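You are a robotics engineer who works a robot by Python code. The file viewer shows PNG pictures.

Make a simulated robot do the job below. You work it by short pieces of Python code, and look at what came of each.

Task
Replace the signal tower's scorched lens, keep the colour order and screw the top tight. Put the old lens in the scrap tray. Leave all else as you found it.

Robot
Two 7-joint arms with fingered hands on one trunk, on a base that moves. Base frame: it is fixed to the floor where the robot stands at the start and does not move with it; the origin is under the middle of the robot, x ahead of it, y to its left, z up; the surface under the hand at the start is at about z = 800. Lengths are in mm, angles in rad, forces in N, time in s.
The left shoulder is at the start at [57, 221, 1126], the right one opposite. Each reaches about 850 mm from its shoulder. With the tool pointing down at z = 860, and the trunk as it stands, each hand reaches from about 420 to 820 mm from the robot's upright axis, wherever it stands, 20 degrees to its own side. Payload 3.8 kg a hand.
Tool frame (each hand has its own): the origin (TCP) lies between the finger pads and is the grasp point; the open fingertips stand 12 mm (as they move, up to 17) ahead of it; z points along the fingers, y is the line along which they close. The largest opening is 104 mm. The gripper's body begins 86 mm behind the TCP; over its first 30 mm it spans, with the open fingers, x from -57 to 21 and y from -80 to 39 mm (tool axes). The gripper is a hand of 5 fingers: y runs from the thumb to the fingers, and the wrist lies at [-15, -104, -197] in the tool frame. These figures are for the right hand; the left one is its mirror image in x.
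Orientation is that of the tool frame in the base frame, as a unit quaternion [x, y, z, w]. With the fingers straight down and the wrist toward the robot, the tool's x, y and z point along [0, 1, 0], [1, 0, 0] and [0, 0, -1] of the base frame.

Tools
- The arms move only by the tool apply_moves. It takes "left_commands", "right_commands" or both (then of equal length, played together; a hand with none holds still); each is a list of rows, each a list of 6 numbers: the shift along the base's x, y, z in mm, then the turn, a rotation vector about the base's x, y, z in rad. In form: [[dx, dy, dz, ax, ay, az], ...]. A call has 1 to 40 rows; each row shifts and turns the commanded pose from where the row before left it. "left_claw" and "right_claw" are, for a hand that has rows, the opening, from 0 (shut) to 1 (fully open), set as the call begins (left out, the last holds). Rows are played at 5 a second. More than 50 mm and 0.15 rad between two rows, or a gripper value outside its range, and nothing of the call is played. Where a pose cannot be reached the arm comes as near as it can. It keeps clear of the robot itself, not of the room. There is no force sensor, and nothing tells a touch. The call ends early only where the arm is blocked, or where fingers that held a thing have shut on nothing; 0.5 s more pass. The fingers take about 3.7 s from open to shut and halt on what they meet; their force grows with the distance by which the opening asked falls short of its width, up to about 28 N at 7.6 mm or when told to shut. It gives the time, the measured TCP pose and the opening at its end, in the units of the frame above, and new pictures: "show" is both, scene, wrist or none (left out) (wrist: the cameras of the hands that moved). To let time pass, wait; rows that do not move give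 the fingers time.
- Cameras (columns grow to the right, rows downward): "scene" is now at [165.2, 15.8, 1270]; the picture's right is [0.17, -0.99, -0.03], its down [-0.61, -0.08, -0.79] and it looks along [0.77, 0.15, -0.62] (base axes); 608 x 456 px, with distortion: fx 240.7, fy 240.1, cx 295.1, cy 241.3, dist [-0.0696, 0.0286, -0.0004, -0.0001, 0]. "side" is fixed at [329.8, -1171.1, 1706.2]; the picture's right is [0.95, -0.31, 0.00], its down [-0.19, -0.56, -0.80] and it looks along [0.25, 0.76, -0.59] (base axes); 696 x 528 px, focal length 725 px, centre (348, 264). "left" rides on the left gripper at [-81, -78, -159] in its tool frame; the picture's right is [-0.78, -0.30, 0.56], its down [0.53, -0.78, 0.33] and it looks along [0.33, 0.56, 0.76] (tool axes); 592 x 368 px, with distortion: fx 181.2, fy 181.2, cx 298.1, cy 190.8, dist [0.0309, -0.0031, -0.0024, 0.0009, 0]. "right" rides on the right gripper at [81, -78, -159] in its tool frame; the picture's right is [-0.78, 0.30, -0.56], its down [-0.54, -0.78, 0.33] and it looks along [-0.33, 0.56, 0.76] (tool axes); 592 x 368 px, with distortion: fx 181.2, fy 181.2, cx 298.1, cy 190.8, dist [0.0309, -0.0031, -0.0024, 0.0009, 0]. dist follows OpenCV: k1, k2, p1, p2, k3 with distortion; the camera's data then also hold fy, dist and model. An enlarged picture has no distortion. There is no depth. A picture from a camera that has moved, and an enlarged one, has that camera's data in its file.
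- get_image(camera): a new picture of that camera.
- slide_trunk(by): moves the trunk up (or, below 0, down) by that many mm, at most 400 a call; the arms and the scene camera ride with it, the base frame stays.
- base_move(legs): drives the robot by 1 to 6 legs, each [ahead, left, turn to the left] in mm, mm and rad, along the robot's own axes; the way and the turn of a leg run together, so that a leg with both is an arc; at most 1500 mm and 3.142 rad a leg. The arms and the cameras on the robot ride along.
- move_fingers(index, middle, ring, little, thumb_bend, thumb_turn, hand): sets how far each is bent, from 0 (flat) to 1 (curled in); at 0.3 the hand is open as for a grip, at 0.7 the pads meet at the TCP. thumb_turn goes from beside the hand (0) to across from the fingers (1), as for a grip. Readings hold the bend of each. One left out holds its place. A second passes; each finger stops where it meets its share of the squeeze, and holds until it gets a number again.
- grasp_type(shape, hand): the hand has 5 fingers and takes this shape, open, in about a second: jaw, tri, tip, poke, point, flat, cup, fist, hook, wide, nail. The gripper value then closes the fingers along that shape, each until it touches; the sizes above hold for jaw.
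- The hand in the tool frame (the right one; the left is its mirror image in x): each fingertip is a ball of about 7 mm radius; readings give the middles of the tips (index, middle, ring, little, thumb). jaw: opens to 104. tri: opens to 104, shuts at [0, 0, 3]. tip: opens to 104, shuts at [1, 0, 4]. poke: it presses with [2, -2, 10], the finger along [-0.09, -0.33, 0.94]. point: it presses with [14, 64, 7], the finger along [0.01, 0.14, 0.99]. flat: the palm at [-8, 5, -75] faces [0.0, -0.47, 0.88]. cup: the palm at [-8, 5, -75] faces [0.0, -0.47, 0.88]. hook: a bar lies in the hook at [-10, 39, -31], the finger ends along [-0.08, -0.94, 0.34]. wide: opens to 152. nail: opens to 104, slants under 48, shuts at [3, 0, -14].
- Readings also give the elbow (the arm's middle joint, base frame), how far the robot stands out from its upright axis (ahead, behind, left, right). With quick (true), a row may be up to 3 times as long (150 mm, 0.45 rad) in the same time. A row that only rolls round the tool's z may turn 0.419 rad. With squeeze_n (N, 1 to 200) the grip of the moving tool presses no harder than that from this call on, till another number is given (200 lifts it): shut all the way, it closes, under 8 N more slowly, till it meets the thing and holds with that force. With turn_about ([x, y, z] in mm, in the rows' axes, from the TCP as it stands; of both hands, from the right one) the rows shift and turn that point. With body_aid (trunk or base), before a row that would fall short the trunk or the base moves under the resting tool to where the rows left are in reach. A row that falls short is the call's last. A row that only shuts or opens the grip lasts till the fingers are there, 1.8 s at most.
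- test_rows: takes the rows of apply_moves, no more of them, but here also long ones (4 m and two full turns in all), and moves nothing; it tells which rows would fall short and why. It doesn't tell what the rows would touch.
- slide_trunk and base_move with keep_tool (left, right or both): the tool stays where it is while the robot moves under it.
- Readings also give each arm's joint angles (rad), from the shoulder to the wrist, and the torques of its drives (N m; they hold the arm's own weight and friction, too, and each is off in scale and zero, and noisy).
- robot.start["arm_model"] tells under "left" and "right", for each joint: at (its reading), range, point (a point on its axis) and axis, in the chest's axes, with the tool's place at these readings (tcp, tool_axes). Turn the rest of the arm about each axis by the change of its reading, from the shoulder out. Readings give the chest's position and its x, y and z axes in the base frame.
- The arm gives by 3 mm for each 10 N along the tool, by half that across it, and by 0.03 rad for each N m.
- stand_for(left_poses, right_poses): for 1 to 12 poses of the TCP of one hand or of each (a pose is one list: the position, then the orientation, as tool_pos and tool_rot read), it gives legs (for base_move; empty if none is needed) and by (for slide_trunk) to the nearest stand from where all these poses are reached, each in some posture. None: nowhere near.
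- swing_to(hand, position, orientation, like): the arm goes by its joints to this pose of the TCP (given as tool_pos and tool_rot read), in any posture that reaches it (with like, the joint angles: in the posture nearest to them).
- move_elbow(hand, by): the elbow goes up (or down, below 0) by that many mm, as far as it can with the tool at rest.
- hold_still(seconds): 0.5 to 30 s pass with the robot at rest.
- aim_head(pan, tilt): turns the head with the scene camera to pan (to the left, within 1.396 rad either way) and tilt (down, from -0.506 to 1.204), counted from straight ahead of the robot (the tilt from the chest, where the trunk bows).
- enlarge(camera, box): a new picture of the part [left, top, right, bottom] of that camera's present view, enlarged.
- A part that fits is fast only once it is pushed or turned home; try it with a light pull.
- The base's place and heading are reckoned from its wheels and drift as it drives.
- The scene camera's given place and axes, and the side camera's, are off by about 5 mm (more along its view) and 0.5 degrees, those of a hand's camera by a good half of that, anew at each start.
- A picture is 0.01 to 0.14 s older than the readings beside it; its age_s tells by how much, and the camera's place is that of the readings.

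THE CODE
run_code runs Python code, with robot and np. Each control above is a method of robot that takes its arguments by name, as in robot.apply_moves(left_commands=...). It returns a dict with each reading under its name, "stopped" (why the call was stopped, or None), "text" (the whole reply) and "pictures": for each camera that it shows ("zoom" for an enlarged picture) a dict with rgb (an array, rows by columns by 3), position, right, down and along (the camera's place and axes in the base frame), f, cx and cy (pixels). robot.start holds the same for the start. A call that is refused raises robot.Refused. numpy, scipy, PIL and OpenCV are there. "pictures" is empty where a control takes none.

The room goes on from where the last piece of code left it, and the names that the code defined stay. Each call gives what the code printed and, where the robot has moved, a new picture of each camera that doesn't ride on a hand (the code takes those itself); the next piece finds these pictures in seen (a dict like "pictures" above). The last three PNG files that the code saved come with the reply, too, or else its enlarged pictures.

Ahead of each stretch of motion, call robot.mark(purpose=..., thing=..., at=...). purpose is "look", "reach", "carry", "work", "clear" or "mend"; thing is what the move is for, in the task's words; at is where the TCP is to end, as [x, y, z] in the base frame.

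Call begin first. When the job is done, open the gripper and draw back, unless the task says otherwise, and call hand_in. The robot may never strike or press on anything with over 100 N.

Request:
begin()

```text
The code runs in /workdir/runs/start0.
clock: 0.0
left_tool_pos: [462.0, 226.6, 1161.1]
left_tool_rot: [0.707, 0.707, 0.0, 0.0]
left_grip_width: 103.5
left_shape: jaw
left_bend: [0.3, 0.3, 0.3, 0.3, 0.3, 0.97]
left_fingertips: [[-6.8, 57.7, 3.2], [10.1, 59.6, 5.0], [28.2, 60.0, 0.0], [43.0, 56.9, -19.0], [0.6, -58.8, 2.4]]
left_joint angles: [1.557, 0.897, -0.585, 2.025, 1.23, -2.011, 0.803]
left_joint torques: [12.41, 1.24, 5.95, -0.76, -0.42, 0.6, 0.02]
left_elbow: [252.6, 441.0, 1112.9]
right_tool_pos: [560.9, -176.1, 1226.5]
right_tool_rot: [0.707, 0.707, -0.001, -0.001]
right_grip_width: 103.5
right_shape: jaw
right_bend: [0.3, 0.3, 0.3, 0.3, 0.3, 0.97]
right_fingertips: [[5.9, 57.7, 3.0], [-11.6, 58.8, 4.0], [-28.1, 59.0, 0.1], [-43.2, 56.7, -19.0], [0.4, -58.6, 2.3]]
right_joint angles: [1.941, 0.613, -0.929, 1.473, -1.983, 1.885, -2.463]
right_joint torques: [15.06, -2.13, 6.5, 0.5, -0.4, -0.49, 0.11]
right_elbow: [302.1, -369.2, 1195.5]
trunk travel left (down, up): [-206.0, 250.0]
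robot x, y, heading: [1.6, 1.0, 0.003]
stands out: [637.0, 316.0, 519.0, 449.0]
chest position: [17.5, 0.9, 1132.2]
chest axes: [[0.9864, 0.0, -0.1644], [0.0, 1.0, 0.0], [0.1644, 0.0, 0.9864]]
head pan, tilt: [0.169, 0.501]
at 0 s; pictures: scene, side
```

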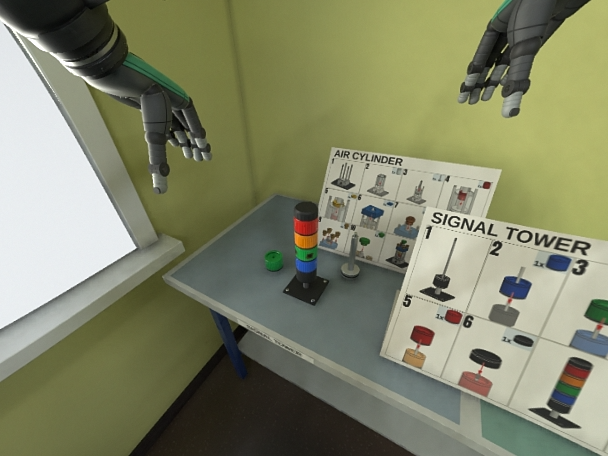

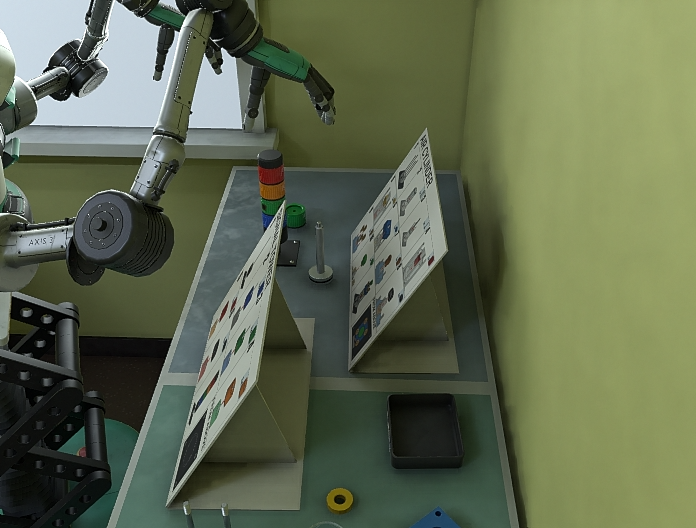

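```python
from PIL import Image
import json
def sv(p,name,scale=1):
    im=Image.fromarray(p['rgb'])
    if scale!=1: im=im.resize((int(im.width*scale),int(im.height*scale)),Image.LANCZOS)
    im.save(name)
def zoom(cam,box,name):
    r=robot.enlarge(camera=cam,box=box); p=r['pictures']['zoom']; sv(p,name); return p
print(robot.start.keys())
print(json.dumps(robot.start['arm_model'],default=lambda o:np.array(o).tolist()))
z1=zoom('scene',[245,190,385,310],'a.png')
z2=zoom('scene',[375,195,608,440],'b.png')
z3=zoom('side',[230,135,370,295],'c.png')
print({k:v for k,v in z1.items() if k!='rgb'}, z1['rgb'].shape)
```

```text
dict_keys(['stopped', 'text', 'clock', 'left_tool_pos', 'left_tool_rot', 'left_grip_width', 'left_shape', 'left_bend', 'left_fingertips', 'left_joint angles', 'left_joint torques', 'left_elbow', 'right_tool_pos', 'right_tool_rot', 'right_grip_width', 'right_shape', 'right_bend', 'right_fingertips', 'right_joint angles', 'right_joint torques', 'right_elbow', 'trunk travel left (down, up)', 'robot x, y, heading', 'stands out', 'chest position', 'chest axes', 'head pan, tilt', 'pictures', 'arm_model'])
{"left": {"at": [1.55631, 0.89692, -0.58381, 2.02406, 1.22958, -2.0101, 0.80338], "range": [[-1.15192, 2.96706], [-0.40143, 2.56563], [-2.56563, 2.56563], [0.03491, 2.51327], [-2.86234, 2.86234], [-2.00713, 2.00713], [-3.00197, 3.00197]], "point": [[39.6, 152.0, 0.2], [39.6, 221.1, 0.2], [94.3, 289.5, -0.6], [234.9, 439.1, 22.1], [270.3, 387.0, 111.2], [298.1, 241.7, 278.1], [338.0, 241.7, 240.2]], "axis": [[0.0, -1.0, 0.0], [0.0142, 0.0, 0.9999], [-0.624, -0.7814, 0.0088], [0.6441, -0.5206, -0.5605], [-0.1246, 0.6514, -0.7484], [-0.4958, -0.6943, -0.5218], [-0.7249, -0.0001, 0.6889]], "slides": [false, false, false, false, false, false, false], "tcp": [433.6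, 226.8, 100.7], "tool_axes": [[-0.0001, 1.0, 0.0], [0.9864, 0.0001, 0.1643], [0.1643, 0.0001, -0.9864]]}, "right": {"at": [1.94011, 0.61191, -0.92904, 1.47323, -1.98287, 1.8853, -2.46353], "range": [[-1.15192, 2.96706], [-0.40143, 2.56563], [-2.56563, 2.56563], [0.03491, 2.51327], [-2.86234, 2.86234], [-2.00713, 2.00713], [-3.00197, 3.00197]], "point": [[39.6, -152.1, 0.2], [39.6, -221.1, 0.2], [106.5, -271.5, 26.1], [268.8, -369.5, 108.0], [320.7, -325.6, 193.3], [384.6, -192.6, 360.5], [424.4, -192.6, 322.6]], "axis": [[0.0, -1.0, 0.0], [0.3612, 0.0, -0.9325], [0.7633, -0.5744, 0.2956], [-0.6099, -0.49, 0.6228], [0.2862, 0.5966, 0.7497], [-0.4328, 0.7786, -0.4544], [0.7244, 0.0004, -0.6894]], "slides": [false, false, false, false, false, false, false], "tcp": [519.9, -177.5, 183.0], "tool_axes": [[-0.0005, 1.0, 0.0001], [0.9865, 0.0004, 0.1636], [0.1636, 0.0001, -0.9865]]}}
{'position': array([ 165.2,   15.8, 1270. ]), 'right': array([ 0.1661, -0.9857, -0.0277]), 'down': array([-0.6113, -0.0809, -0.7873]), 'along': array([ 0.7738,  0.1476, -0.616 ]), 'f': 897.1, 'cx': 228.0, 'cy': 193.8, 'age_s': 0.026} (454, 608, 3)
at 0 s; pictures: a.png, b.png, c.png
```

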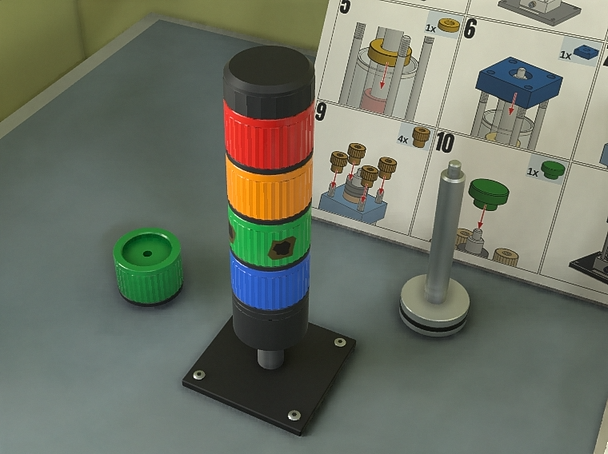

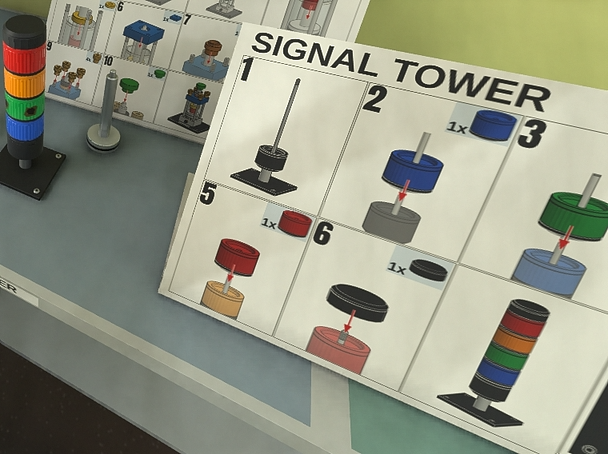

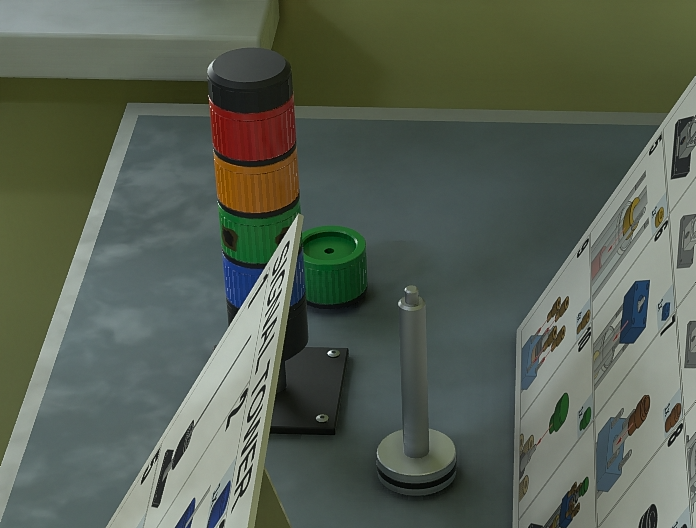

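```python
z4=zoom('side',[330,360,530,528],'a.png')
z5=zoom('scene',[250,240,300,280],'b.png')
z6=zoom('scene',[440,300,560,410],'c.png')
```

```text
at 0 s; pictures: a.png, b.png, c.png
```

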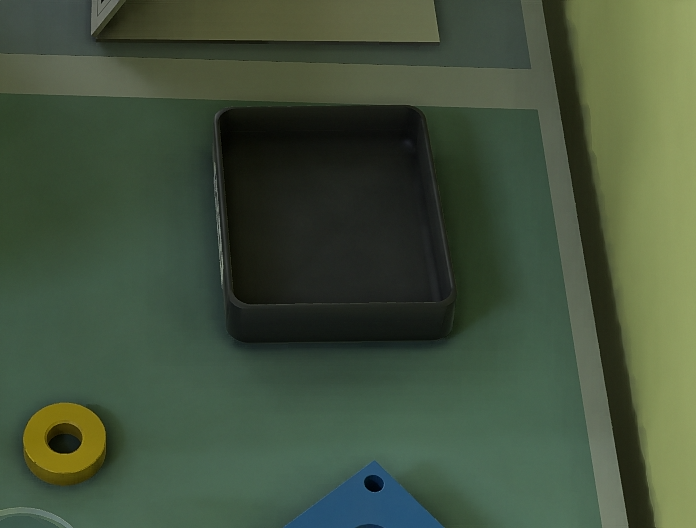

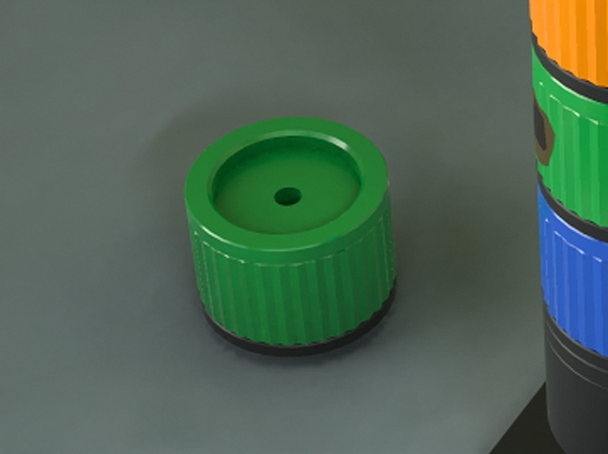

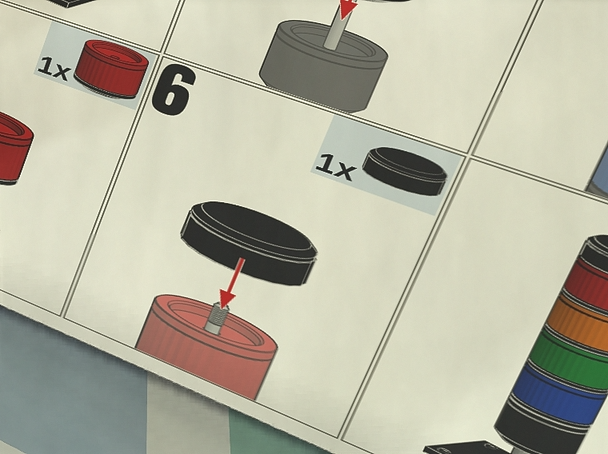

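```python
import cv2
from scipy.spatial.transform import Rotation as Rot
np.set_printoptions(precision=2,suppress=True,linewidth=160)
def ray(p,u,v):
    fx=p['f']; fy=p.get('fy',fx)
    if p.get('dist') is not None:
        K=np.array([[fx,0,p['cx']],[0,fy,p['cy']],[0,0,1.]])
        x,y=cv2.undistortPointsIter(np.array([[[u,v]]],float),K,np.array(p['dist'],float),None,None,(3,100,1e-9))[0,0]
    else: x=(u-p['cx'])/fx; y=(v-p['cy'])/fy
    d=np.array(p['along'])+x*np.array(p['right'])+y*np.array(p['down'])
    return np.array(p['position'],float),d/np.linalg.norm(d)
def proj(p,X):
    X=np.atleast_2d(np.array(X,float))-np.array(p['position'])
    c=np.stack([X@np.array(p['right']),X@np.array(p['down']),X@np.array(p['along'])],1)
    fx=p['f']; fy=p.get('fy',fx)
    K=np.array([[fx,0,p['cx']],[0,fy,p['cy']],[0,0,1.]])
    d=np.array(p['dist'],float) if p.get('dist') is not None else np.zeros(5)
    return cv2.projectPoints(c,np.zeros(3),np.zeros(3),K,d)[0][:,0]
def onz(p,u,v,z):
    o,d=ray(p,u,v); return o+d*(z-o[2])/d[2]
def tri(*obs):
    A=np.zeros((3,3));b=np.zeros(3);R=[]
    for p,u,v in obs:
        o,d=ray(p,u,v);M=np.eye(3)-np.outer(d,d);A+=M;b+=M@o;R.append((o,M))
    X=np.linalg.solve(A,b); return X,[round(float(np.linalg.norm(M@(X-o))),1) for o,M in R]
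S0=robot.start['pictures']['scene']; D0=robot.start['pictures']['side']
print({k:v for k,v in S0.items() if k!='rgb'})
print('cap top',tri((z1,269,66),(z3,250,64)))
print('spare hole',tri((z1,147.5,253.5),(z3,329,251)))
print('piston tip',tri((z1,454,163),(z3,411,289)))
print('screw1',tri((z1,340.5,342),(z3,321.5,418)))
print('boardA top-left',tri((S0,332,147),(D0,427,128)))
print('boardS top-left',tri((S0,426,207),(D0,285,201)))
for n,uv in dict(tray=(425,432),t1=(388,395),t2=(463,460),bS_near=(167,507),bSfoot=(301,509),bSfoot2=(314,319),bA=(349,372),bA2=(458,373),tabfl=(233,167),tabbl=(462,171),tabf=(108,528),tabb=(520,528)).items():
    print(n,onz(D0,*uv,800))
for n,uv in dict(tabfl=(163,278),tabbl=(277,194),bS=(380,356),bA=(316,246),tabf=(490,456)).items():
    print(n,onz(S0,*uv,800))
```

```text
{'position': array([ 165.2,   15.8, 1270. ]), 'right': array([ 0.17, -0.99, -0.03]), 'down': array([-0.61, -0.08, -0.79]), 'along': array([ 0.77,  0.15, -0.62]), 'f': 240.7, 'cx': 295.1, 'cy': 241.3, 'fy': 240.1, 'dist': array([-0.07,  0.03, -0.  , -0.  ,  0.  ]), 'model': 'radial', 'age_s': 0.026}
cap top (array([ 580.61,   72.03, 1034.42]), [5.6, 5.6])
spare hole (array([644.94, 170.78, 832.53]), [5.7, 5.7])
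piston tip (array([644.17, -38.55, 933.62]), [4.2, 4.2])
screw1 (array([599.75,  23.86, 806.65]), [4.5, 4.5])
boardA top-left (array([ 895.3 ,   36.36, 1059.42]), [5.0, 5.0])
boardS top-left (array([ 557.34, -141.77, 1060.68]), [2.7, 2.7])
tray [ 690.14 -475.31  800.  ]
t1 [ 662.48 -381.79  800.  ]
t2 [ 723.83 -544.63  800.  ]
bS_near [ 280.89 -486.17  800.  ]
bSfoot [ 464.01 -550.34  800.  ]
bSfoot2 [ 598.4  -154.17  800.  ]
bA [ 617.1  -309.44  800.  ]
bA2 [ 797.1  -371.63  800.  ]
tabfl [566.95 483.44 800.  ]
tabbl [1115.87  279.62  800.  ]
tabf [ 197.75 -494.71  800.  ]
tabb [ 748.66 -677.16  800.  ]
tabfl [545.46 462.2  800.  ]
tabbl [1069.6   259.75  800.  ]
bS [413.95 -99.32 800.  ]
bA [740.81  60.57 800.  ]
tabf [ 283.09 -244.01  800.  ]
at 0 s; pictures: none, as the robot has not moved
```

```python
R0=robot.get_image(camera='right')['pictures']['right']; L0=robot.get_image(camera='left')['pictures']['left']
sv(R0,'a.png',2); sv(L0,'b.png',2)
uv=proj(R0,[690,-475,810])[0]; print(uv)
zt=zoom('right',[int(uv[0]-50),int(uv[1]-32),int(uv[0]+50),int(uv[1]+32)],'c.png')
```

```text
[307.56 253.27]
at 0 s; pictures: a.png, b.png, c.png
```

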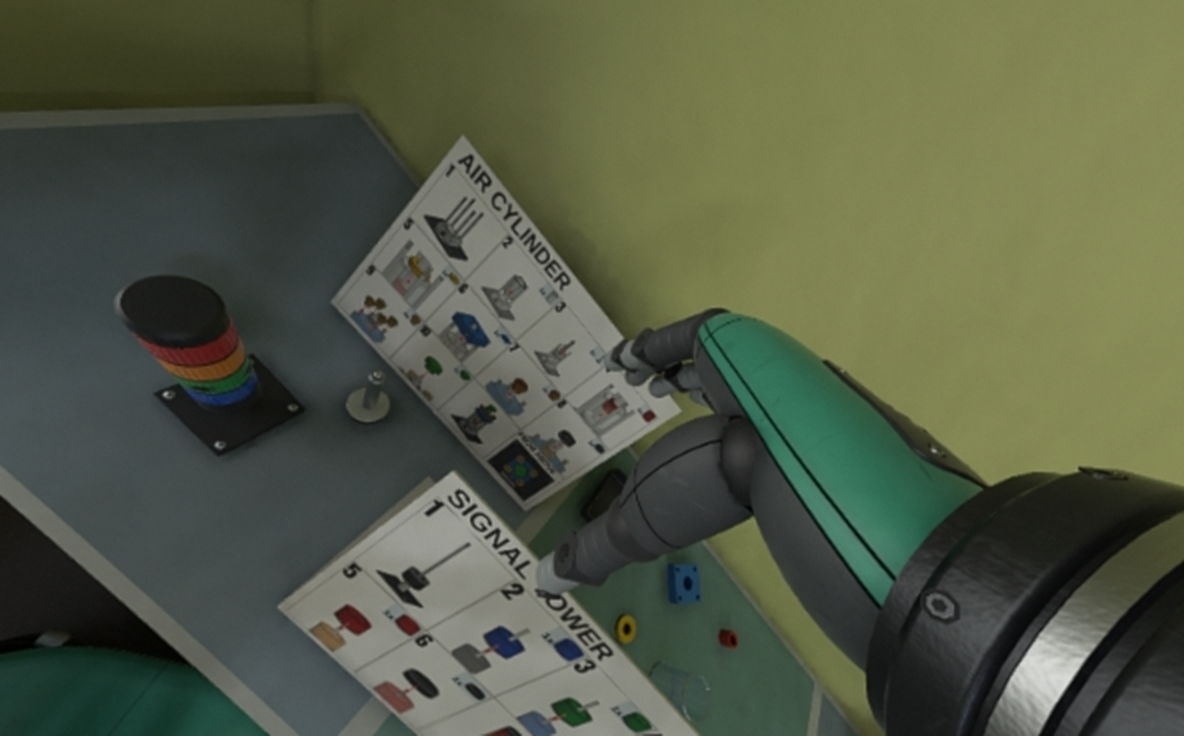

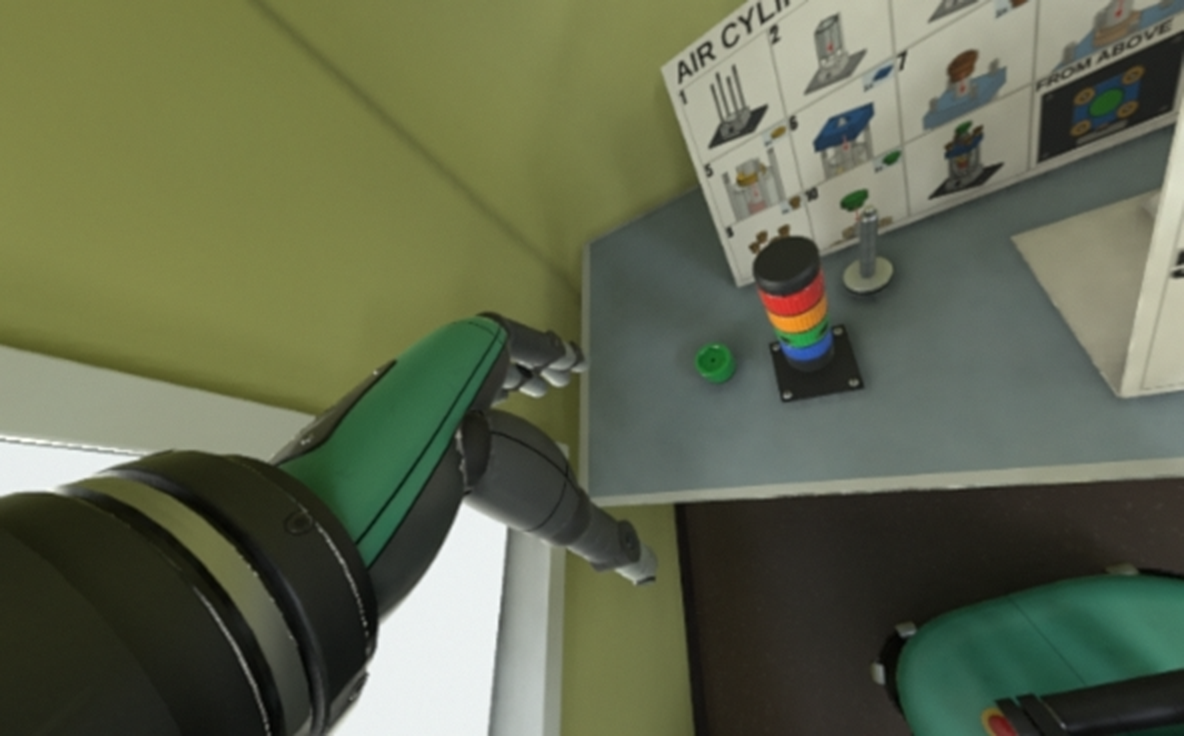

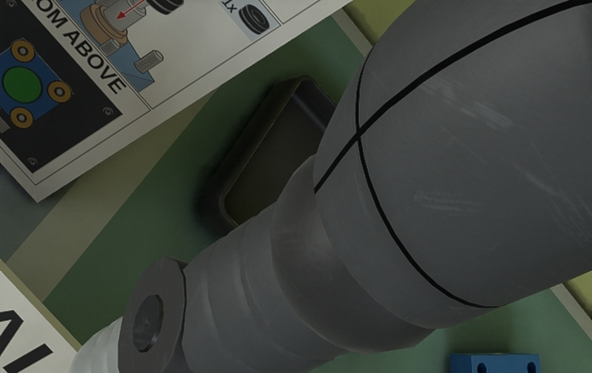

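```python
zl=zoom('left',[335,95,465,210],'a.png'); sv(zl,'a.png',2)
zr=zoom('right',[50,130,205,235],'b.png'); sv(zr,'b.png',2)
sv(z1,'c.png',2)
```

```text
at 0 s; pictures: a.png, b.png, c.png
```

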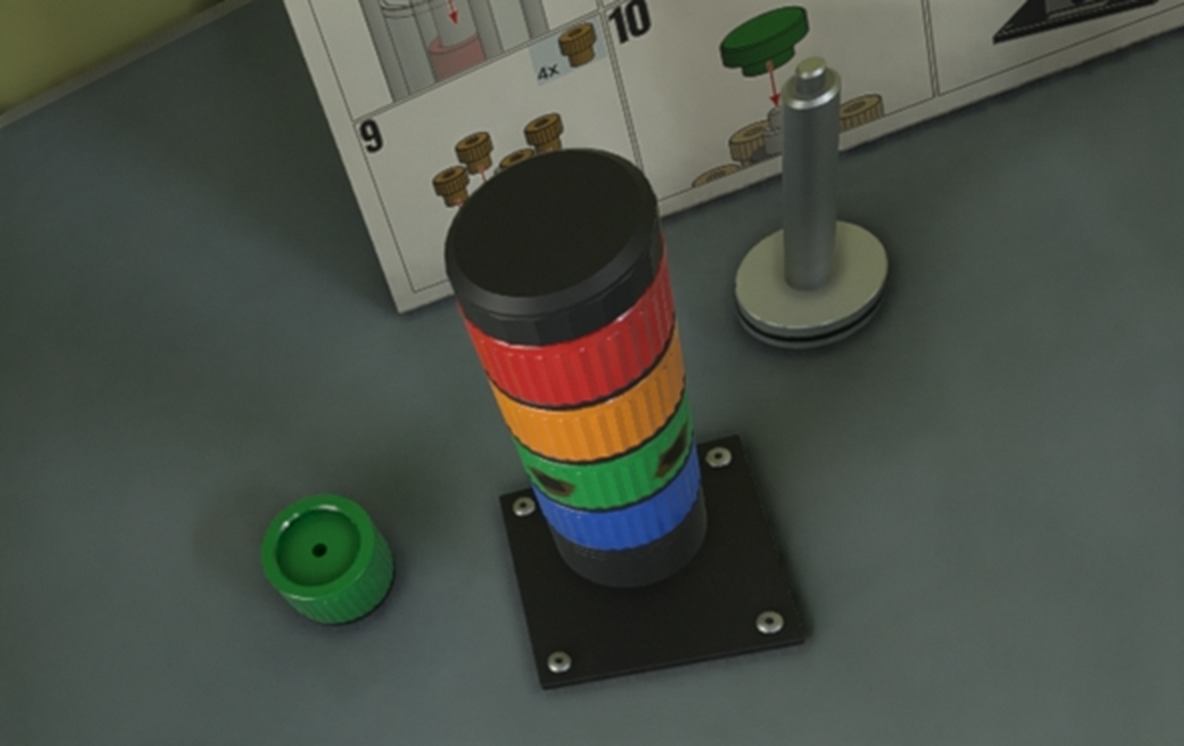

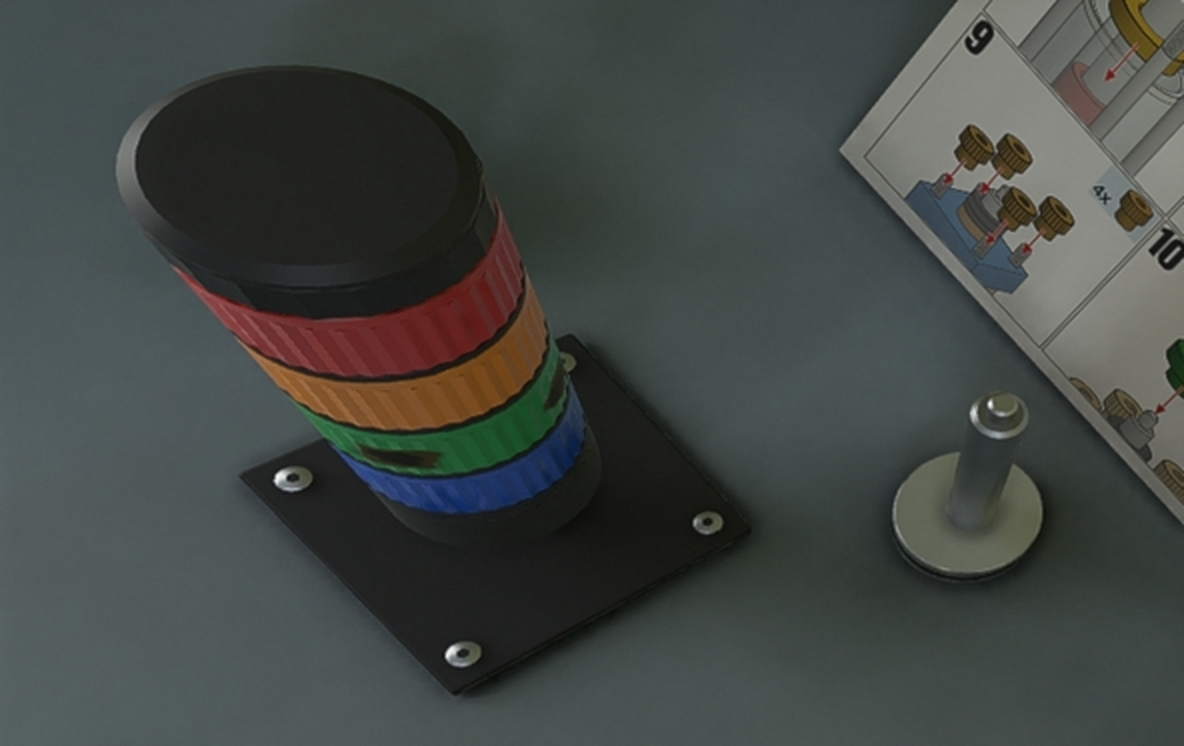

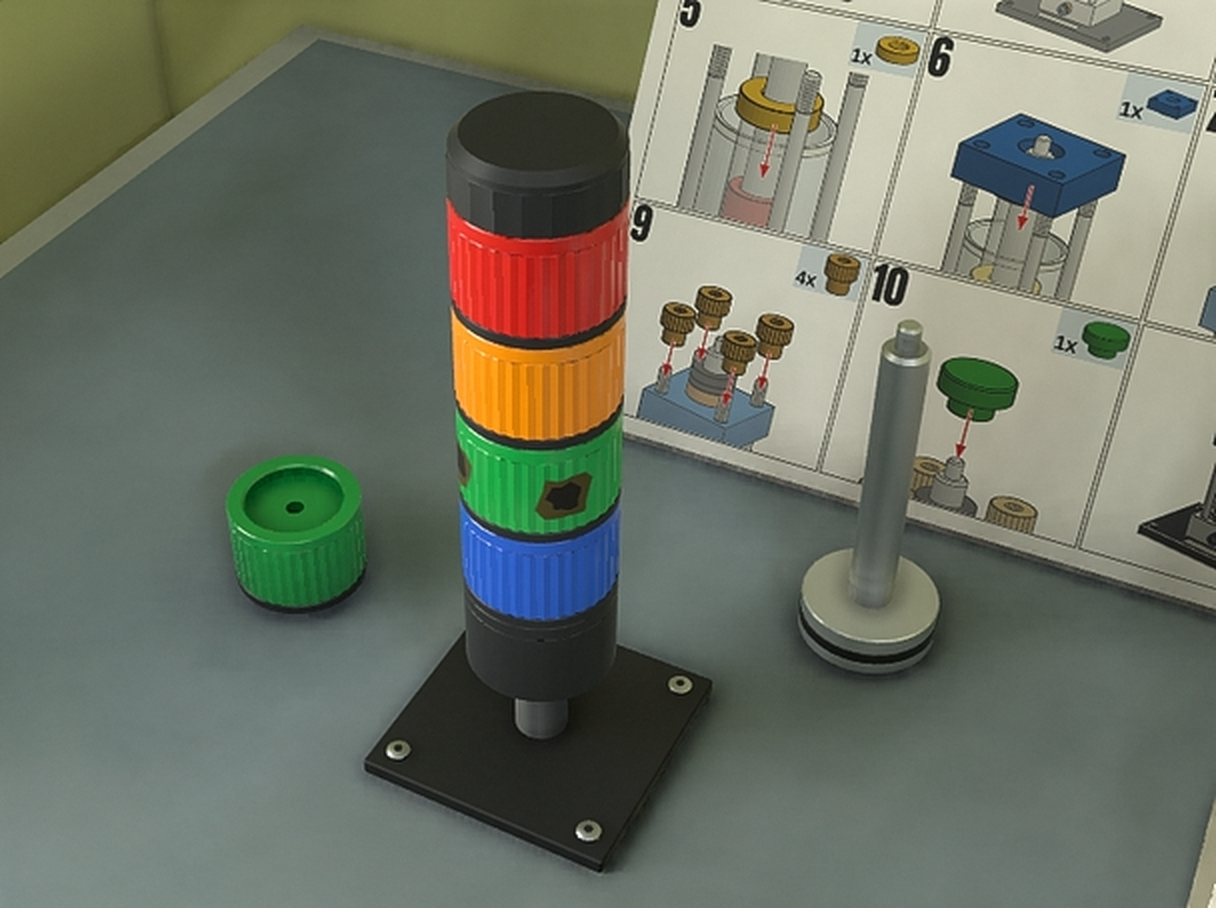

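```python
from scipy.optimize import least_squares
CN=['scene','side','left','right']
def cor(p,c):
    M=np.array([p['right'],p['down'],p['along']]).T
    U,_,Vt=np.linalg.svd(M); M=U@Vt
    M2=M@Rot.from_rotvec(c[3:]).as_matrix()
    q=dict(p); q['position']=np.array(p['position'])+M@c[:3]; q['right'],q['down'],q['along']=M2.T
    return q
OBS={
'cap':[('scene',z1,538.5/2,131/2),('side',z3,250,65),('left',zl,556/2,223/2),('right',zr,298/2,169/2)],
'hole':[('scene',z1,295/2,507.5/2),('side',z3,329.3,251),('left',zl,319.5/2,550.5/2)],
'pist':[('scene',z1,910/2,327/2),('side',z3,411,289.5),('left',zl,812/2,67/2),('right',zr,1004/2,403/2)],
'sBR':[('scene',z1,680/2,683/2),('side',z3,322,417.5),('left',zl,719/2,455.5/2),('right',zr,708/2,522/2)],
'sFR':[('scene',z1,588.5/2,829/2),('left',zl,769.5/2,621/2),('right',zr,462.5/2,653/2)],
'sFL':[('scene',z1,398/2,748/2),('left',zl,559/2,661/2),('right',zr,292/2,478/2)],
'sBL':[('side',z3,334,352.5),('left',zl,523/2,506/2),('right',zr,563/2,362/2)],
'bAc':[('left',zl,400/2,313/2),('right',zr,840/2,150/2)],
'bAtop':[('scene',S0,332,147.5),('side',D0,427,128),('left',L0,662/2,68/2),('right',R0,463/2,136/2)],
'bStop':[('scene',S0,426,207),('side',z3,299,214),('right',R0,452/2,471/2)],
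'bSbot':[('scene',S0,380,356),('left',L0,1121/2,395/2),('right',R0,278/2,606/2)],
}
def bundle(OBS,extra=None):
    names=list(OBS); X0=[tri(*[(p,u,v) for c,p,u,v in OBS[n]])[0] for n in names]
    def res(x):
        C={n:x[6*i:6*i+6] for i,n in enumerate(CN)}; r=[]
        for n in CN:
            k=1 if n in('scene','side') else .55
            r+=list(C[n][:3]/(k*np.array([3,3,5])))+list(C[n][3:]/(k*0.006))
        P={}
        for i,n in enumerate(names):
            X=x[24+3*i:27+3*i]; P[n]=X
            for c,p,u,v in OBS[n]: r+=list((proj(cor(p,C[c]),X)[0]-[u,v])/0.7)
        if extra: r+=extra(C,P)
        return np.array(r)
    s=least_squares(res,np.r_[np.zeros(24),np.ravel(X0)],x_scale='jac',loss='soft_l1')
    return {n:s.x[6*i:6*i+6] for i,n in enumerate(CN)},{n:s.x[24+3*i:27+3*i] for i,n in enumerate(names)},s
def ex(C,P):
    m=(P['sBR']+P['sFR']+P['sFL']+P['sBL'])/4
    return list((m-P['cap'])[:2]/0.3)+[(P[k][2]-m[2])/0.2 for k in('sBR','sFR','sFL','sBL')]+[(P['bAtop'][2]-P['bStop'][2])/1.5]
CC,PP,s=bundle(OBS,ex)
for k in CC: print(k,CC[k][:3],CC[k][3:]*1000)
for k in PP: print(k,PP[k])
print(s.fun[24:])
```

```text
scene [ 0.58 -5.12 -3.63] [5.62 2.63 8.87]
side [1.58 0.52 1.07] [-2.01 -0.33 -1.42]
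left [-1.19  0.31 -1.35] [ 2.24 12.99 -0.33]
right [-0.57  1.44  9.93] [-2.26 -0.72 -4.91]
cap [ 582.09   67.74 1037.4 ]
hole [648.11 168.16 834.74]
pist [646.29 -43.32 936.15]
sBR [603.08  21.46 808.08]
sFR [535.92  47.21 808.1 ]
sFL [561.29 114.42 808.09]
sBL [628.87  88.29 808.06]
bAc [751.38  78.12 805.11]
bAtop [ 892.76   28.72 1063.89]
bStop [ 559.01 -146.22 1064.28]
bSbot [418.21 -99.39 803.52]
[ 0.13 -0.05 -0.7   0.07 -1.34  0.19  0.49 -0.25 -0.02 -0.13  0.01  0.05  0.06  0.1   0.14 -0.16  1.26 -0.08  0.3   0.04 -1.11  0.29  0.52  0.34 -0.31 -0.37
 -0.33  0.26  0.32  0.03 -0.5   0.09  0.22 -0.04  0.23  0.21 -0.21  0.06  0.5   0.16  0.09 -0.13 -0.06  0.09  0.8  -1.28 -0.71 -0.22 -0.44 -0.26 -0.07  0.43
  0.38  0.01 -0.18  0.68  0.05 -0.34 -0.22 -1.06 -0.05 -0.22  0.19  0.05 -0.46  0.53 -0.34 -0.7   0.07  1.    0.79  0.32  0.65  0.33 -0.    0.06  0.05 -0.11
 -0.25]
at 0 s; pictures: none, as the robot has not moved
```

```python
def circ(c,r,n=90,R=None):
    t=np.linspace(0,2*np.pi,n); P=np.stack([r*np.cos(t),r*np.sin(t),0*t],1)
    if R is not None: P=P@R.T
    return P+np.array(c)
def over(p,curves,name,scale=2,gain=1.0,crop=None):
    im=cv2.resize(p['rgb'],None,fx=scale,fy=scale,interpolation=cv2.INTER_CUBIC)
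    if gain!=1: im=(255*(im/255.)**(1/gain)).astype(np.uint8)
    im=np.ascontiguousarray(im)
    for cv_ in curves:
        for u,v in proj(p,cv_)*scale-0.5:
            if abs(u)<1e4 and abs(v)<1e4: cv2.circle(im,(int(u*16),int(v*16)),14,(0,255,255),-1,cv2.LINE_AA,4)
    if crop: im=im[crop[1]:crop[3],crop[0]:crop[2]]
    Image.fromarray(im).save(name)
T=PP['cap'][:2].copy()
def oncyl(p,u,v,c,r):
    o,d=ray(p,u,v); a=d[:2]@d[:2]; b=2*d[:2]@(o[:2]-c); cc=(o[:2]-c)@(o[:2]-c)-r*r
    t=(-b-np.sqrt(b*b-4*a*cc))/(2*a); return o+t*d
q=cor(z1,CC['scene'])
for v in (187,238,339,347,442,449,534,541,619,699): print(v,oncyl(q,540/2,v/2,T,25))
zs=[1034,1019,987,955,923,891]
over(q,[circ([*T,z],25) for z in zs]+[circ([*PP['hole'][:2],z],25) for z in (808,840)],'a.png')
over(cor(z3,CC['side']),[circ([*T,z],25) for z in zs]+[circ([*PP['hole'][:2],z],25) for z in (808,840)],'b.png')
```

```text
187 [ 557.32   64.36 1035.27]
238 [ 557.32   64.42 1019.76]
339 [557.3   64.57 987.07]
347 [557.3   64.58 984.36]
442 [557.28  64.72 950.73]
449 [557.28  64.74 948.14]
534 [557.26  64.88 915.36]
541 [557.26  64.89 912.54]
619 [557.24  65.03 879.9 ]
699 [557.22  65.19 843.78]
at 0 s; pictures: a.png, b.png
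```

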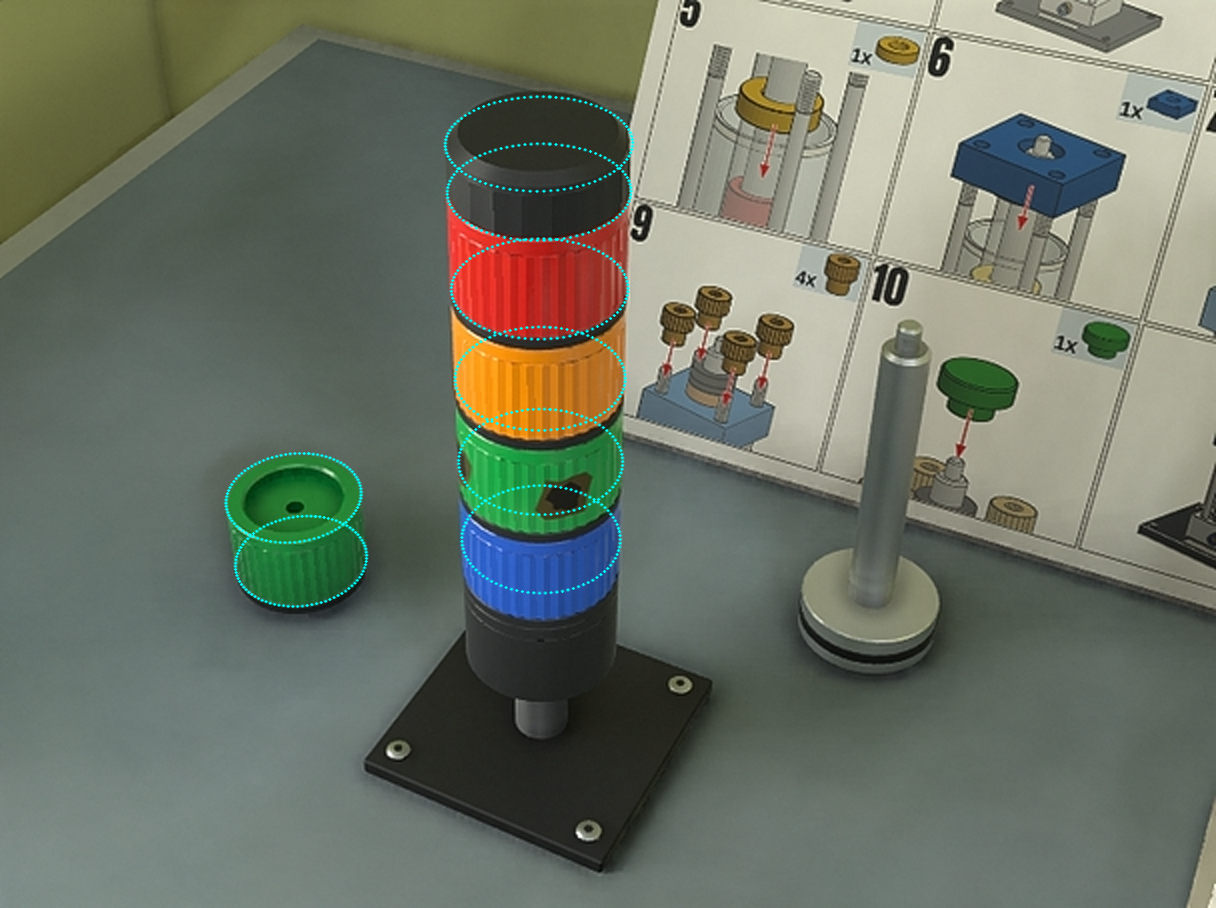

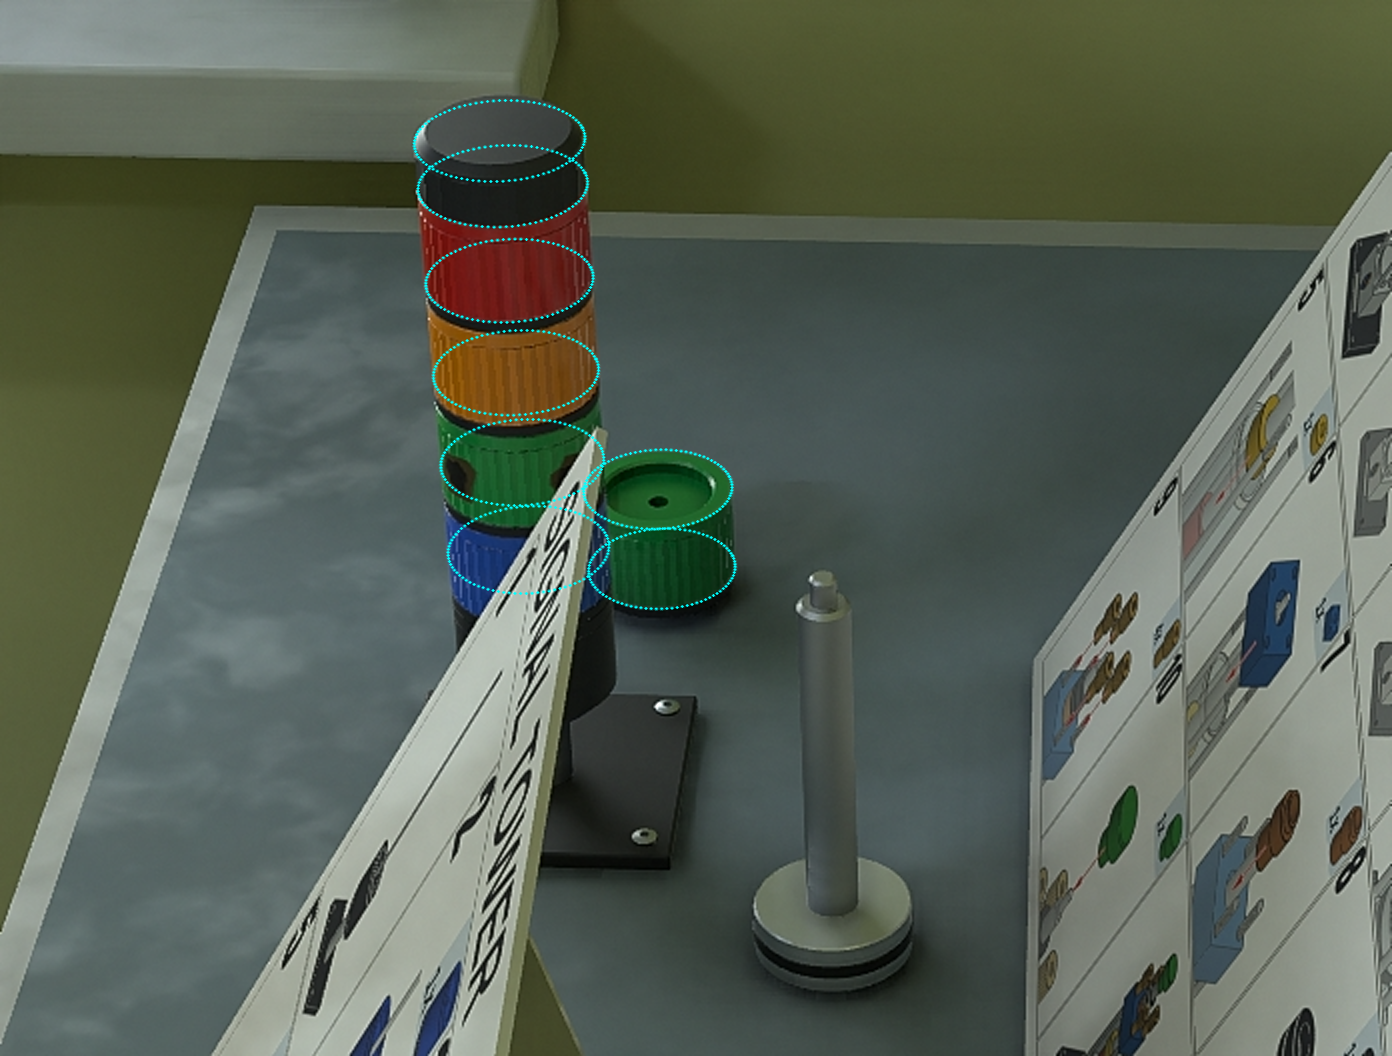

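```python
AM=robot.start['arm_model']
RD=np.array([[0,1,0],[1,0,0],[0,0,-1.]]).T
def Rz(deg): return Rot.from_euler('z',deg,degrees=True).as_matrix()
def fk(h,q,chest=None):
    m=AM[h]; R=np.eye(3); t=np.zeros(3); pts=[]
    for i in range(7):
        a=np.array(m['axis'][i]); a=a/np.linalg.norm(a); p=np.array(m['point'][i])
        pts.append(R@p+t)
        Ri=cv2.Rodrigues(a*(q[i]-m['at'][i]))[0]
        t=R@(p-Ri@p)+t; R=R@Ri
    P=R@np.array(m['tcp'])+t; RR=R@np.array(m['tool_axes']).T; pts=np.array(pts)
    if chest is not None:
        c,A=chest; P=A@P+c; RR=A@RR; pts=pts@A.T+c
    return P,RR,pts
def chest_of(r): return np.array(r['chest position']),np.array(r['chest axes']).T
ch0=chest_of(robot.start)
print(fk('left',robot.start['left_joint angles'],ch0))
def ik(h,P,R,chest,q0,w=0.5):
    lo,hi=np.array(AM[h]['range']).T; mid=(lo+hi)/2; half=(hi-lo)/2
    def f(q):
        p,r,_=fk(h,q,chest); return np.r_[p-P,300*cv2.Rodrigues(r@R.T)[0].ravel(),w*((q-mid)/half)**4, 0.1*(q-q0)]
    s=least_squares(f,np.clip(q0,lo+1e-3,hi-1e-3),bounds=(lo,hi),max_nfev=60)
    return s.x,np.linalg.norm(s.fun[:6])
for dz in (0,120,240):
    ch=(ch0[0]+[0,0,dz],ch0[1]); print('dz',dz)
    for seq in ([0,-30,-60,-90,-120,-150,-180],[30,60,90,120]):
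        q=np.array(robot.start['left_joint angles'])
        for y in seq:
            q,e=ik('left',np.array([582,68,1030]),Rz(y)@RD,ch,q); print(y,q,round(e,1),fk('left',q,ch)[2][3].round())
```

```text
(array([ 461.43,  227.61, 1160.04]), array([[ 0.,  1., -0.],
       [ 1., -0.,  0.],
       [ 0., -0., -1.]]), array([[  56.59,  152.9 , 1125.89],
       [  56.59,  222.  , 1125.89],
       [ 110.42,  290.4 , 1116.14],
       [ 252.85,  440.  , 1115.5 ],
       [ 302.36,  387.76, 1197.51],
       [ 357.08,  242.22, 1357.4 ],
       [ 390.18,  242.28, 1313.44]]))
dz 0
0 [ 1.58  0.52 -1.09  1.7   0.9  -1.66  0.98] 0.0 [ 322.  343. 1098.]
-30 [ 1.49  0.57 -0.96  1.66  1.12 -1.46  0.4 ] 0.0 [ 311.  360. 1080.]
-60 [ 1.5   0.55 -0.92  1.47  1.44 -1.43 -0.23] 0.0 [ 315.  354. 1081.]
-90 [ 1.61  0.44 -1.01  1.16  1.75 -1.57 -0.85] 0.0 [ 331.  324. 1106.]
-120 [ 1.83  0.24 -1.37  0.69  2.12 -1.79 -1.5 ] 0.0 [ 345.  264. 1160.]
-150 [ 2.02 -0.05 -2.3   0.33  2.86 -2.01 -2.19] 17.4 [ 341.  186. 1189.]
-180 [ 2.15 -0.09 -2.52  0.55  2.86 -2.01 -2.69] 41.7 [ 331.  178. 1220.]
30 [ 2.07  0.42 -1.69  1.58  1.23 -1.64  1.63] 0.0 [ 321.  315. 1214.]
60 [ 2.18  0.2  -1.89  1.31  1.48 -1.79  2.03] 0.0 [ 324.  252. 1243.]
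90 [ 2.22 -0.05 -2.13  0.93  1.84 -1.91  2.31] 0.0 [ 321.  182. 1246.]
120 [ 2.2  -0.26 -2.57  0.58  2.39 -2.01  2.55] 13.5 [ 317.  132. 1227.]
dz 120
0 [ 1.43  0.59 -1.27  1.75  0.77 -1.44  1.09] 0.0 [ 306.  360. 1178.]
-30 [ 1.44  0.69 -1.25  1.71  1.07 -1.15  0.49] 0.0 [ 292.  386. 1183.]
-60 [ 1.51  0.68 -1.31  1.53  1.55 -1.05 -0.27] 0.0 [ 297.  384. 1198.]
-90 [ 1.57  0.54 -1.35  1.22  1.92 -1.26 -0.98] 0.0 [ 319.  348. 1208.]
-120 [ 1.69  0.3  -1.54  0.79  2.17 -1.58 -1.61] 0.0 [ 344.  280. 1234.]
-150 [ 1.73 -0.08 -1.8   0.19  2.27 -1.95 -2.27] 9.2 [ 345.  169. 1238.]
-180 [ 1.83 -0.19 -2.57  0.26  2.79 -2.01 -2.78] 24.8 [ 341.  151. 1248.]
30 [ 1.19  0.29 -0.96  1.63  0.34 -1.9   1.32] 0.0 [ 310.  284. 1112.]
60 [ 1.87  0.23 -1.81  1.37  1.21 -1.76  2.15] 0.0 [ 346.  262. 1279.]
90 [ 1.92  0.02 -1.98  1.    1.56 -1.86  2.46] 0.0 [ 346.  200. 1289.]
120 [ 1.83 -0.23 -2.13  0.43  1.84 -2.01  2.64] 0.0 [ 335.  131. 1257.]
dz 240
0 [ 1.2   0.55 -1.3   1.65  0.55 -1.26  1.12] 0.0 [ 287.  351. 1238.]
-30 [ 1.26  0.66 -1.35  1.62  0.9  -0.93  0.51] 0.0 [ 281.  378. 1258.]
-60 [ 1.39  0.65 -1.48  1.42  1.53 -0.8  -0.36] 0.0 [ 294.  374. 1284.]
-90 [ 1.47  0.49 -1.54  1.1   2.   -1.05 -1.17] 0.0 [ 318.  335. 1294.]
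-120 [ 1.51  0.19 -1.58  0.59  2.13 -1.47 -1.8 ] 0.0 [ 341.  249. 1300.]
-150 [ 1.53 -0.08 -1.69  0.19  2.08 -1.77 -2.35] 20.9 [ 339.  170. 1304.]
-180 [ 1.54 -0.16 -1.71  0.19  1.86 -1.9  -2.78] 35.5 [ 334.  148. 1307.]
30 [ 1.    0.3  -1.02  1.53  0.2  -1.67  1.39] 0.0 [ 279.  283. 1184.]
60 [ 1.03  0.08 -0.95  1.26  0.07 -1.92  1.73] 0.0 [ 290.  221. 1188.]
90 [ 1.01 -0.31 -0.41  0.86 -0.5  -2.01  1.9 ] 0.0 [ 280.  122. 1203.]
120 [ 1.39 -0.39 -0.18  0.19 -0.35 -1.94  2.47] 8.7 [ 318.  105. 1302.]
at 0 s; pictures: none, as the robot has not moved
```

```python
ST=robot.start
def show(r,h):
    Rm=Rot.from_quat(r[h+'_tool_rot']).as_matrix(); e=Rot.from_matrix(Rm@RD.T).as_euler('zyx',degrees=True)
    print(f"t={r['clock']} stop={r['stopped']} pos={r[h+'_tool_pos']} yaw,ry,rx={e} w={r[h+'_grip_width']}")
    print('  tips',r[h+'_fingertips'],'bend',r[h+'_bend'])
    print('  q',r[h+'_joint angles'],'tau',r[h+'_joint torques'],'chest',r['chest position'])
robot.mark(purpose='reach',thing='signal tower top cap',at=[582,68,1030])
ST=robot.grasp_type(shape='tri',hand='left'); show(ST,'left')
p=np.array(ST['left_tool_pos'])
t=robot.test_rows(left_commands=[[*(np.array([582,68,1075])-p),0,0,np.radians(-115)],[0,0,-45,0,0,0],[0,0,0,0,0,np.radians(175)]])
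print(t['text'])
```

```text
t=0.9 stop=None pos=[461.9, 226.6, 1161.1] yaw,ry,rx=[ 0.  0. -0.] w=101.9
  tips [[-8.4, 57.8, 2.6], [8.8, 58.9, 4.7], [25.3, -8.4, -49.5], [36.3, -7.9, -55.7], [0.6, -58.8, 2.4]] bend [0.31, 0.3, 0.92, 0.92, 0.3, 0.97]
  q [1.557, 0.897, -0.585, 2.025, 1.229, -2.011, 0.803] tau [12.55, 1.32, 5.89, -0.81, -0.4, 0.59, -0.02] chest [17.5, 0.9, 1132.2]
every row is in reach
left fingertips at the last pose, as now bent (base frame): [[619.0, 114.0, 1026.0], [604.0, 124.0, 1025.0], [557.0, 74.0, 1079.0], [546.0, 79.0, 1085.0], [553.0, 17.0, 1027.0]]
at 1 s; pictures: scene, side
```

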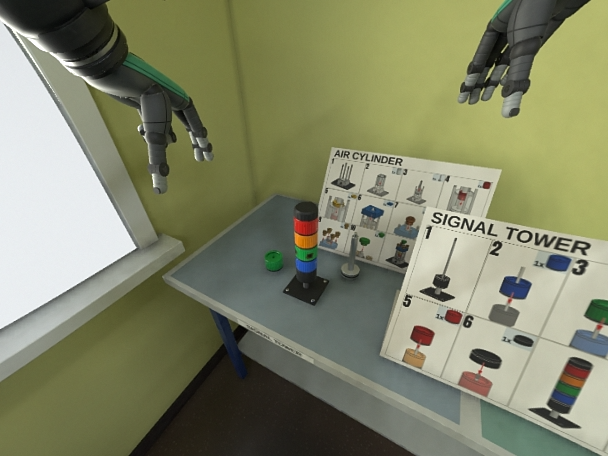

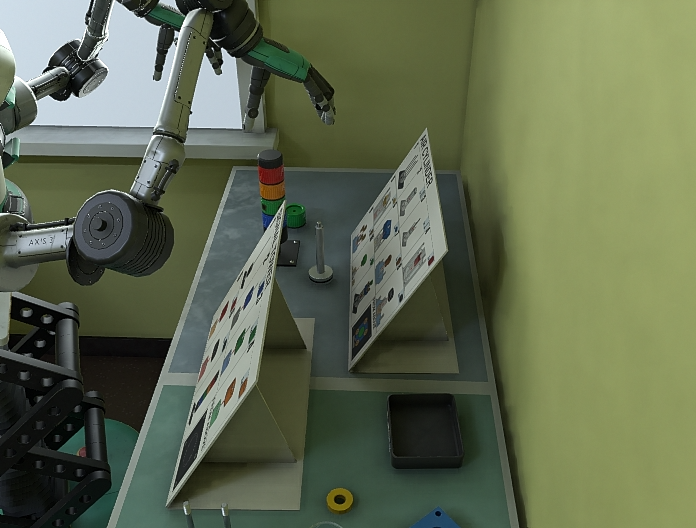

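```python
CMD={h:[np.array(robot.start[h+'_tool_pos'],float),RD.copy()] for h in('left','right')}
def rows_for(h,wps,step=35,astep=0.14,blend=25,start=None):
    # wps: list of (pos,R); rounded corners, eased ends
    P=[(start or CMD[h])[0]]+[np.array(w[0],float) for w in wps]; Rs=[(start or CMD[h])[1]]
    for w in wps: Rs.append(Rs[-1] if w[1] is None else w[1])
    def at(s):
        i=min(int(s),len(P)-2); f=s-i
        return P[i]+(P[i+1]-P[i])*f, Rot.from_rotvec(Rot.from_matrix(Rs[i+1]@Rs[i].T).as_rotvec()*f).as_matrix()@Rs[i]
    L=[np.linalg.norm(P[i+1]-P[i]) for i in range(len(P)-1)]
    def pose(s):
        p,R=at(s); k=int(round(s))
        if 0<k<len(P)-1 and blend>0 and min(L[k-1],L[k])>1e-6:
            b=min(blend,L[k-1]*.45,L[k]*.45); s0=k-b/L[k-1]; s1=k+b/L[k]
            if s0<s<s1:
                u=.5*(s-s0)/(k-s0) if s<k else .5+.5*(s-k)/(s1-k)
                p=(1-u)**2*at(s0)[0]+2*u*(1-u)*P[k]+u*u*at(s1)[0]
        return p,R
    ss=np.linspace(0,len(P)-1,100*(len(P)-1)+1); Q=[pose(s) for s in ss]
    steps=step if isinstance(step,(list,tuple)) else [step]*len(L)
    c=[0]
    for j in range(1,len(Q)):
        c.append(c[-1]+max(np.linalg.norm(Q[j][0]-Q[j-1][0])/steps[(j-1)//100],Rot.from_matrix(Q[j][1]@Q[j-1][1].T).magnitude()/astep,1e-9))
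    n=max(1,int(np.ceil(c[-1]-1e-6))); sk=np.interp(np.linspace(0,c[-1],n+1),c,ss); Q=[pose(s) for s in sk]
    rows=[[*(Q[j][0]-Q[j-1][0]),*Rot.from_matrix(Q[j][1]@Q[j-1][1].T).as_rotvec()] for j in range(1,n+1)]
    return [[float(round(x,6)) for x in r] for r in rows],[P[-1],Rs[-1]]
LOG=[]
def go(h,wps,claw=None,sq=None,test=False,quiet=False,**kw):
    global ST
    rows,end=rows_for(h,wps,**kw)
    if test: print(len(rows),robot.test_rows(**{h+'_commands':rows})['text']); return
    a={h+'_commands':rows}
    if claw is not None: a[h+'_claw']=claw
    if sq is not None: a['squeeze_n']=sq
    ST=robot.apply_moves(**a); CMD[h]=end; LOG.append((h,[end[0].copy(),end[1].copy()],ST))
    if not quiet: show(ST,h); print('  cmd',end[0],'err',np.array(ST[h+'_tool_pos'])-end[0])
    if ST['stopped']: print(ST['text']); raise RuntimeError('stopped')
    return ST
def grip(h,claw,sq=None,n=1):
    global ST
    a={h+'_commands':[[0]*6]*n,h+'_claw':claw}
    if sq is not None: a['squeeze_n']=sq
    ST=robot.apply_moves(**a); LOG.append((h,[CMD[h][0].copy(),CMD[h][1].copy()],ST)); show(ST,h); return ST
def Y(d): return Rz(d)@RD
def zat(cam,X,half,name=None):
    p=robot.get_image(camera=cam)['pictures'][cam]; u,v=proj(cor(p,CC[cam]),X)[0]; H,W=p['rgb'].shape[:2]
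    hv=half*H/W; b=[int(round(x)) for x in (max(0,u-half),max(0,v-hv),min(W,u+half),min(H,v+hv))]
    z=robot.enlarge(camera=cam,box=b)['pictures']['zoom']; z['cam']=cam
    if name: sv(z,name,2)
    return z
go('left',[([582,68,1072],Y(-118))],claw=0.8)
h1=zat('left',[*T,1000],110,'a.png'); s1=zat('scene',[*T,1050],55,'b.png'); d1=zat('side',[*T,1050],60,'c.png'); ST1=ST
```

```text
t=4.8 stop=None pos=[581.2, 67.6, 1071.4] yaw,ry,rx=[-118.02    0.11    0.03] w=82.1
  tips [[-9.1, 47.9, 4.4], [9.7, 48.6, 4.7], [25.0, -6.6, -54.7], [35.9, -7.9, -62.8], [-0.4, -50.4, 3.1]] bend [0.38, 0.38, 0.95, 0.96, 0.39, 0.98]
  q [1.773, 0.157, -0.923, 0.634, 1.74, -1.953, -1.405] tau [18.99, 0.24, 4.71, 3.24, 0.8, 0.25, 0.04] chest [17.5, 0.8, 1132.4]
  cmd [ 582.   68. 1072.] err [-0.8 -0.4 -0.6]
at 5 s; pictures: scene, side, a.png, b.png, c.png
```

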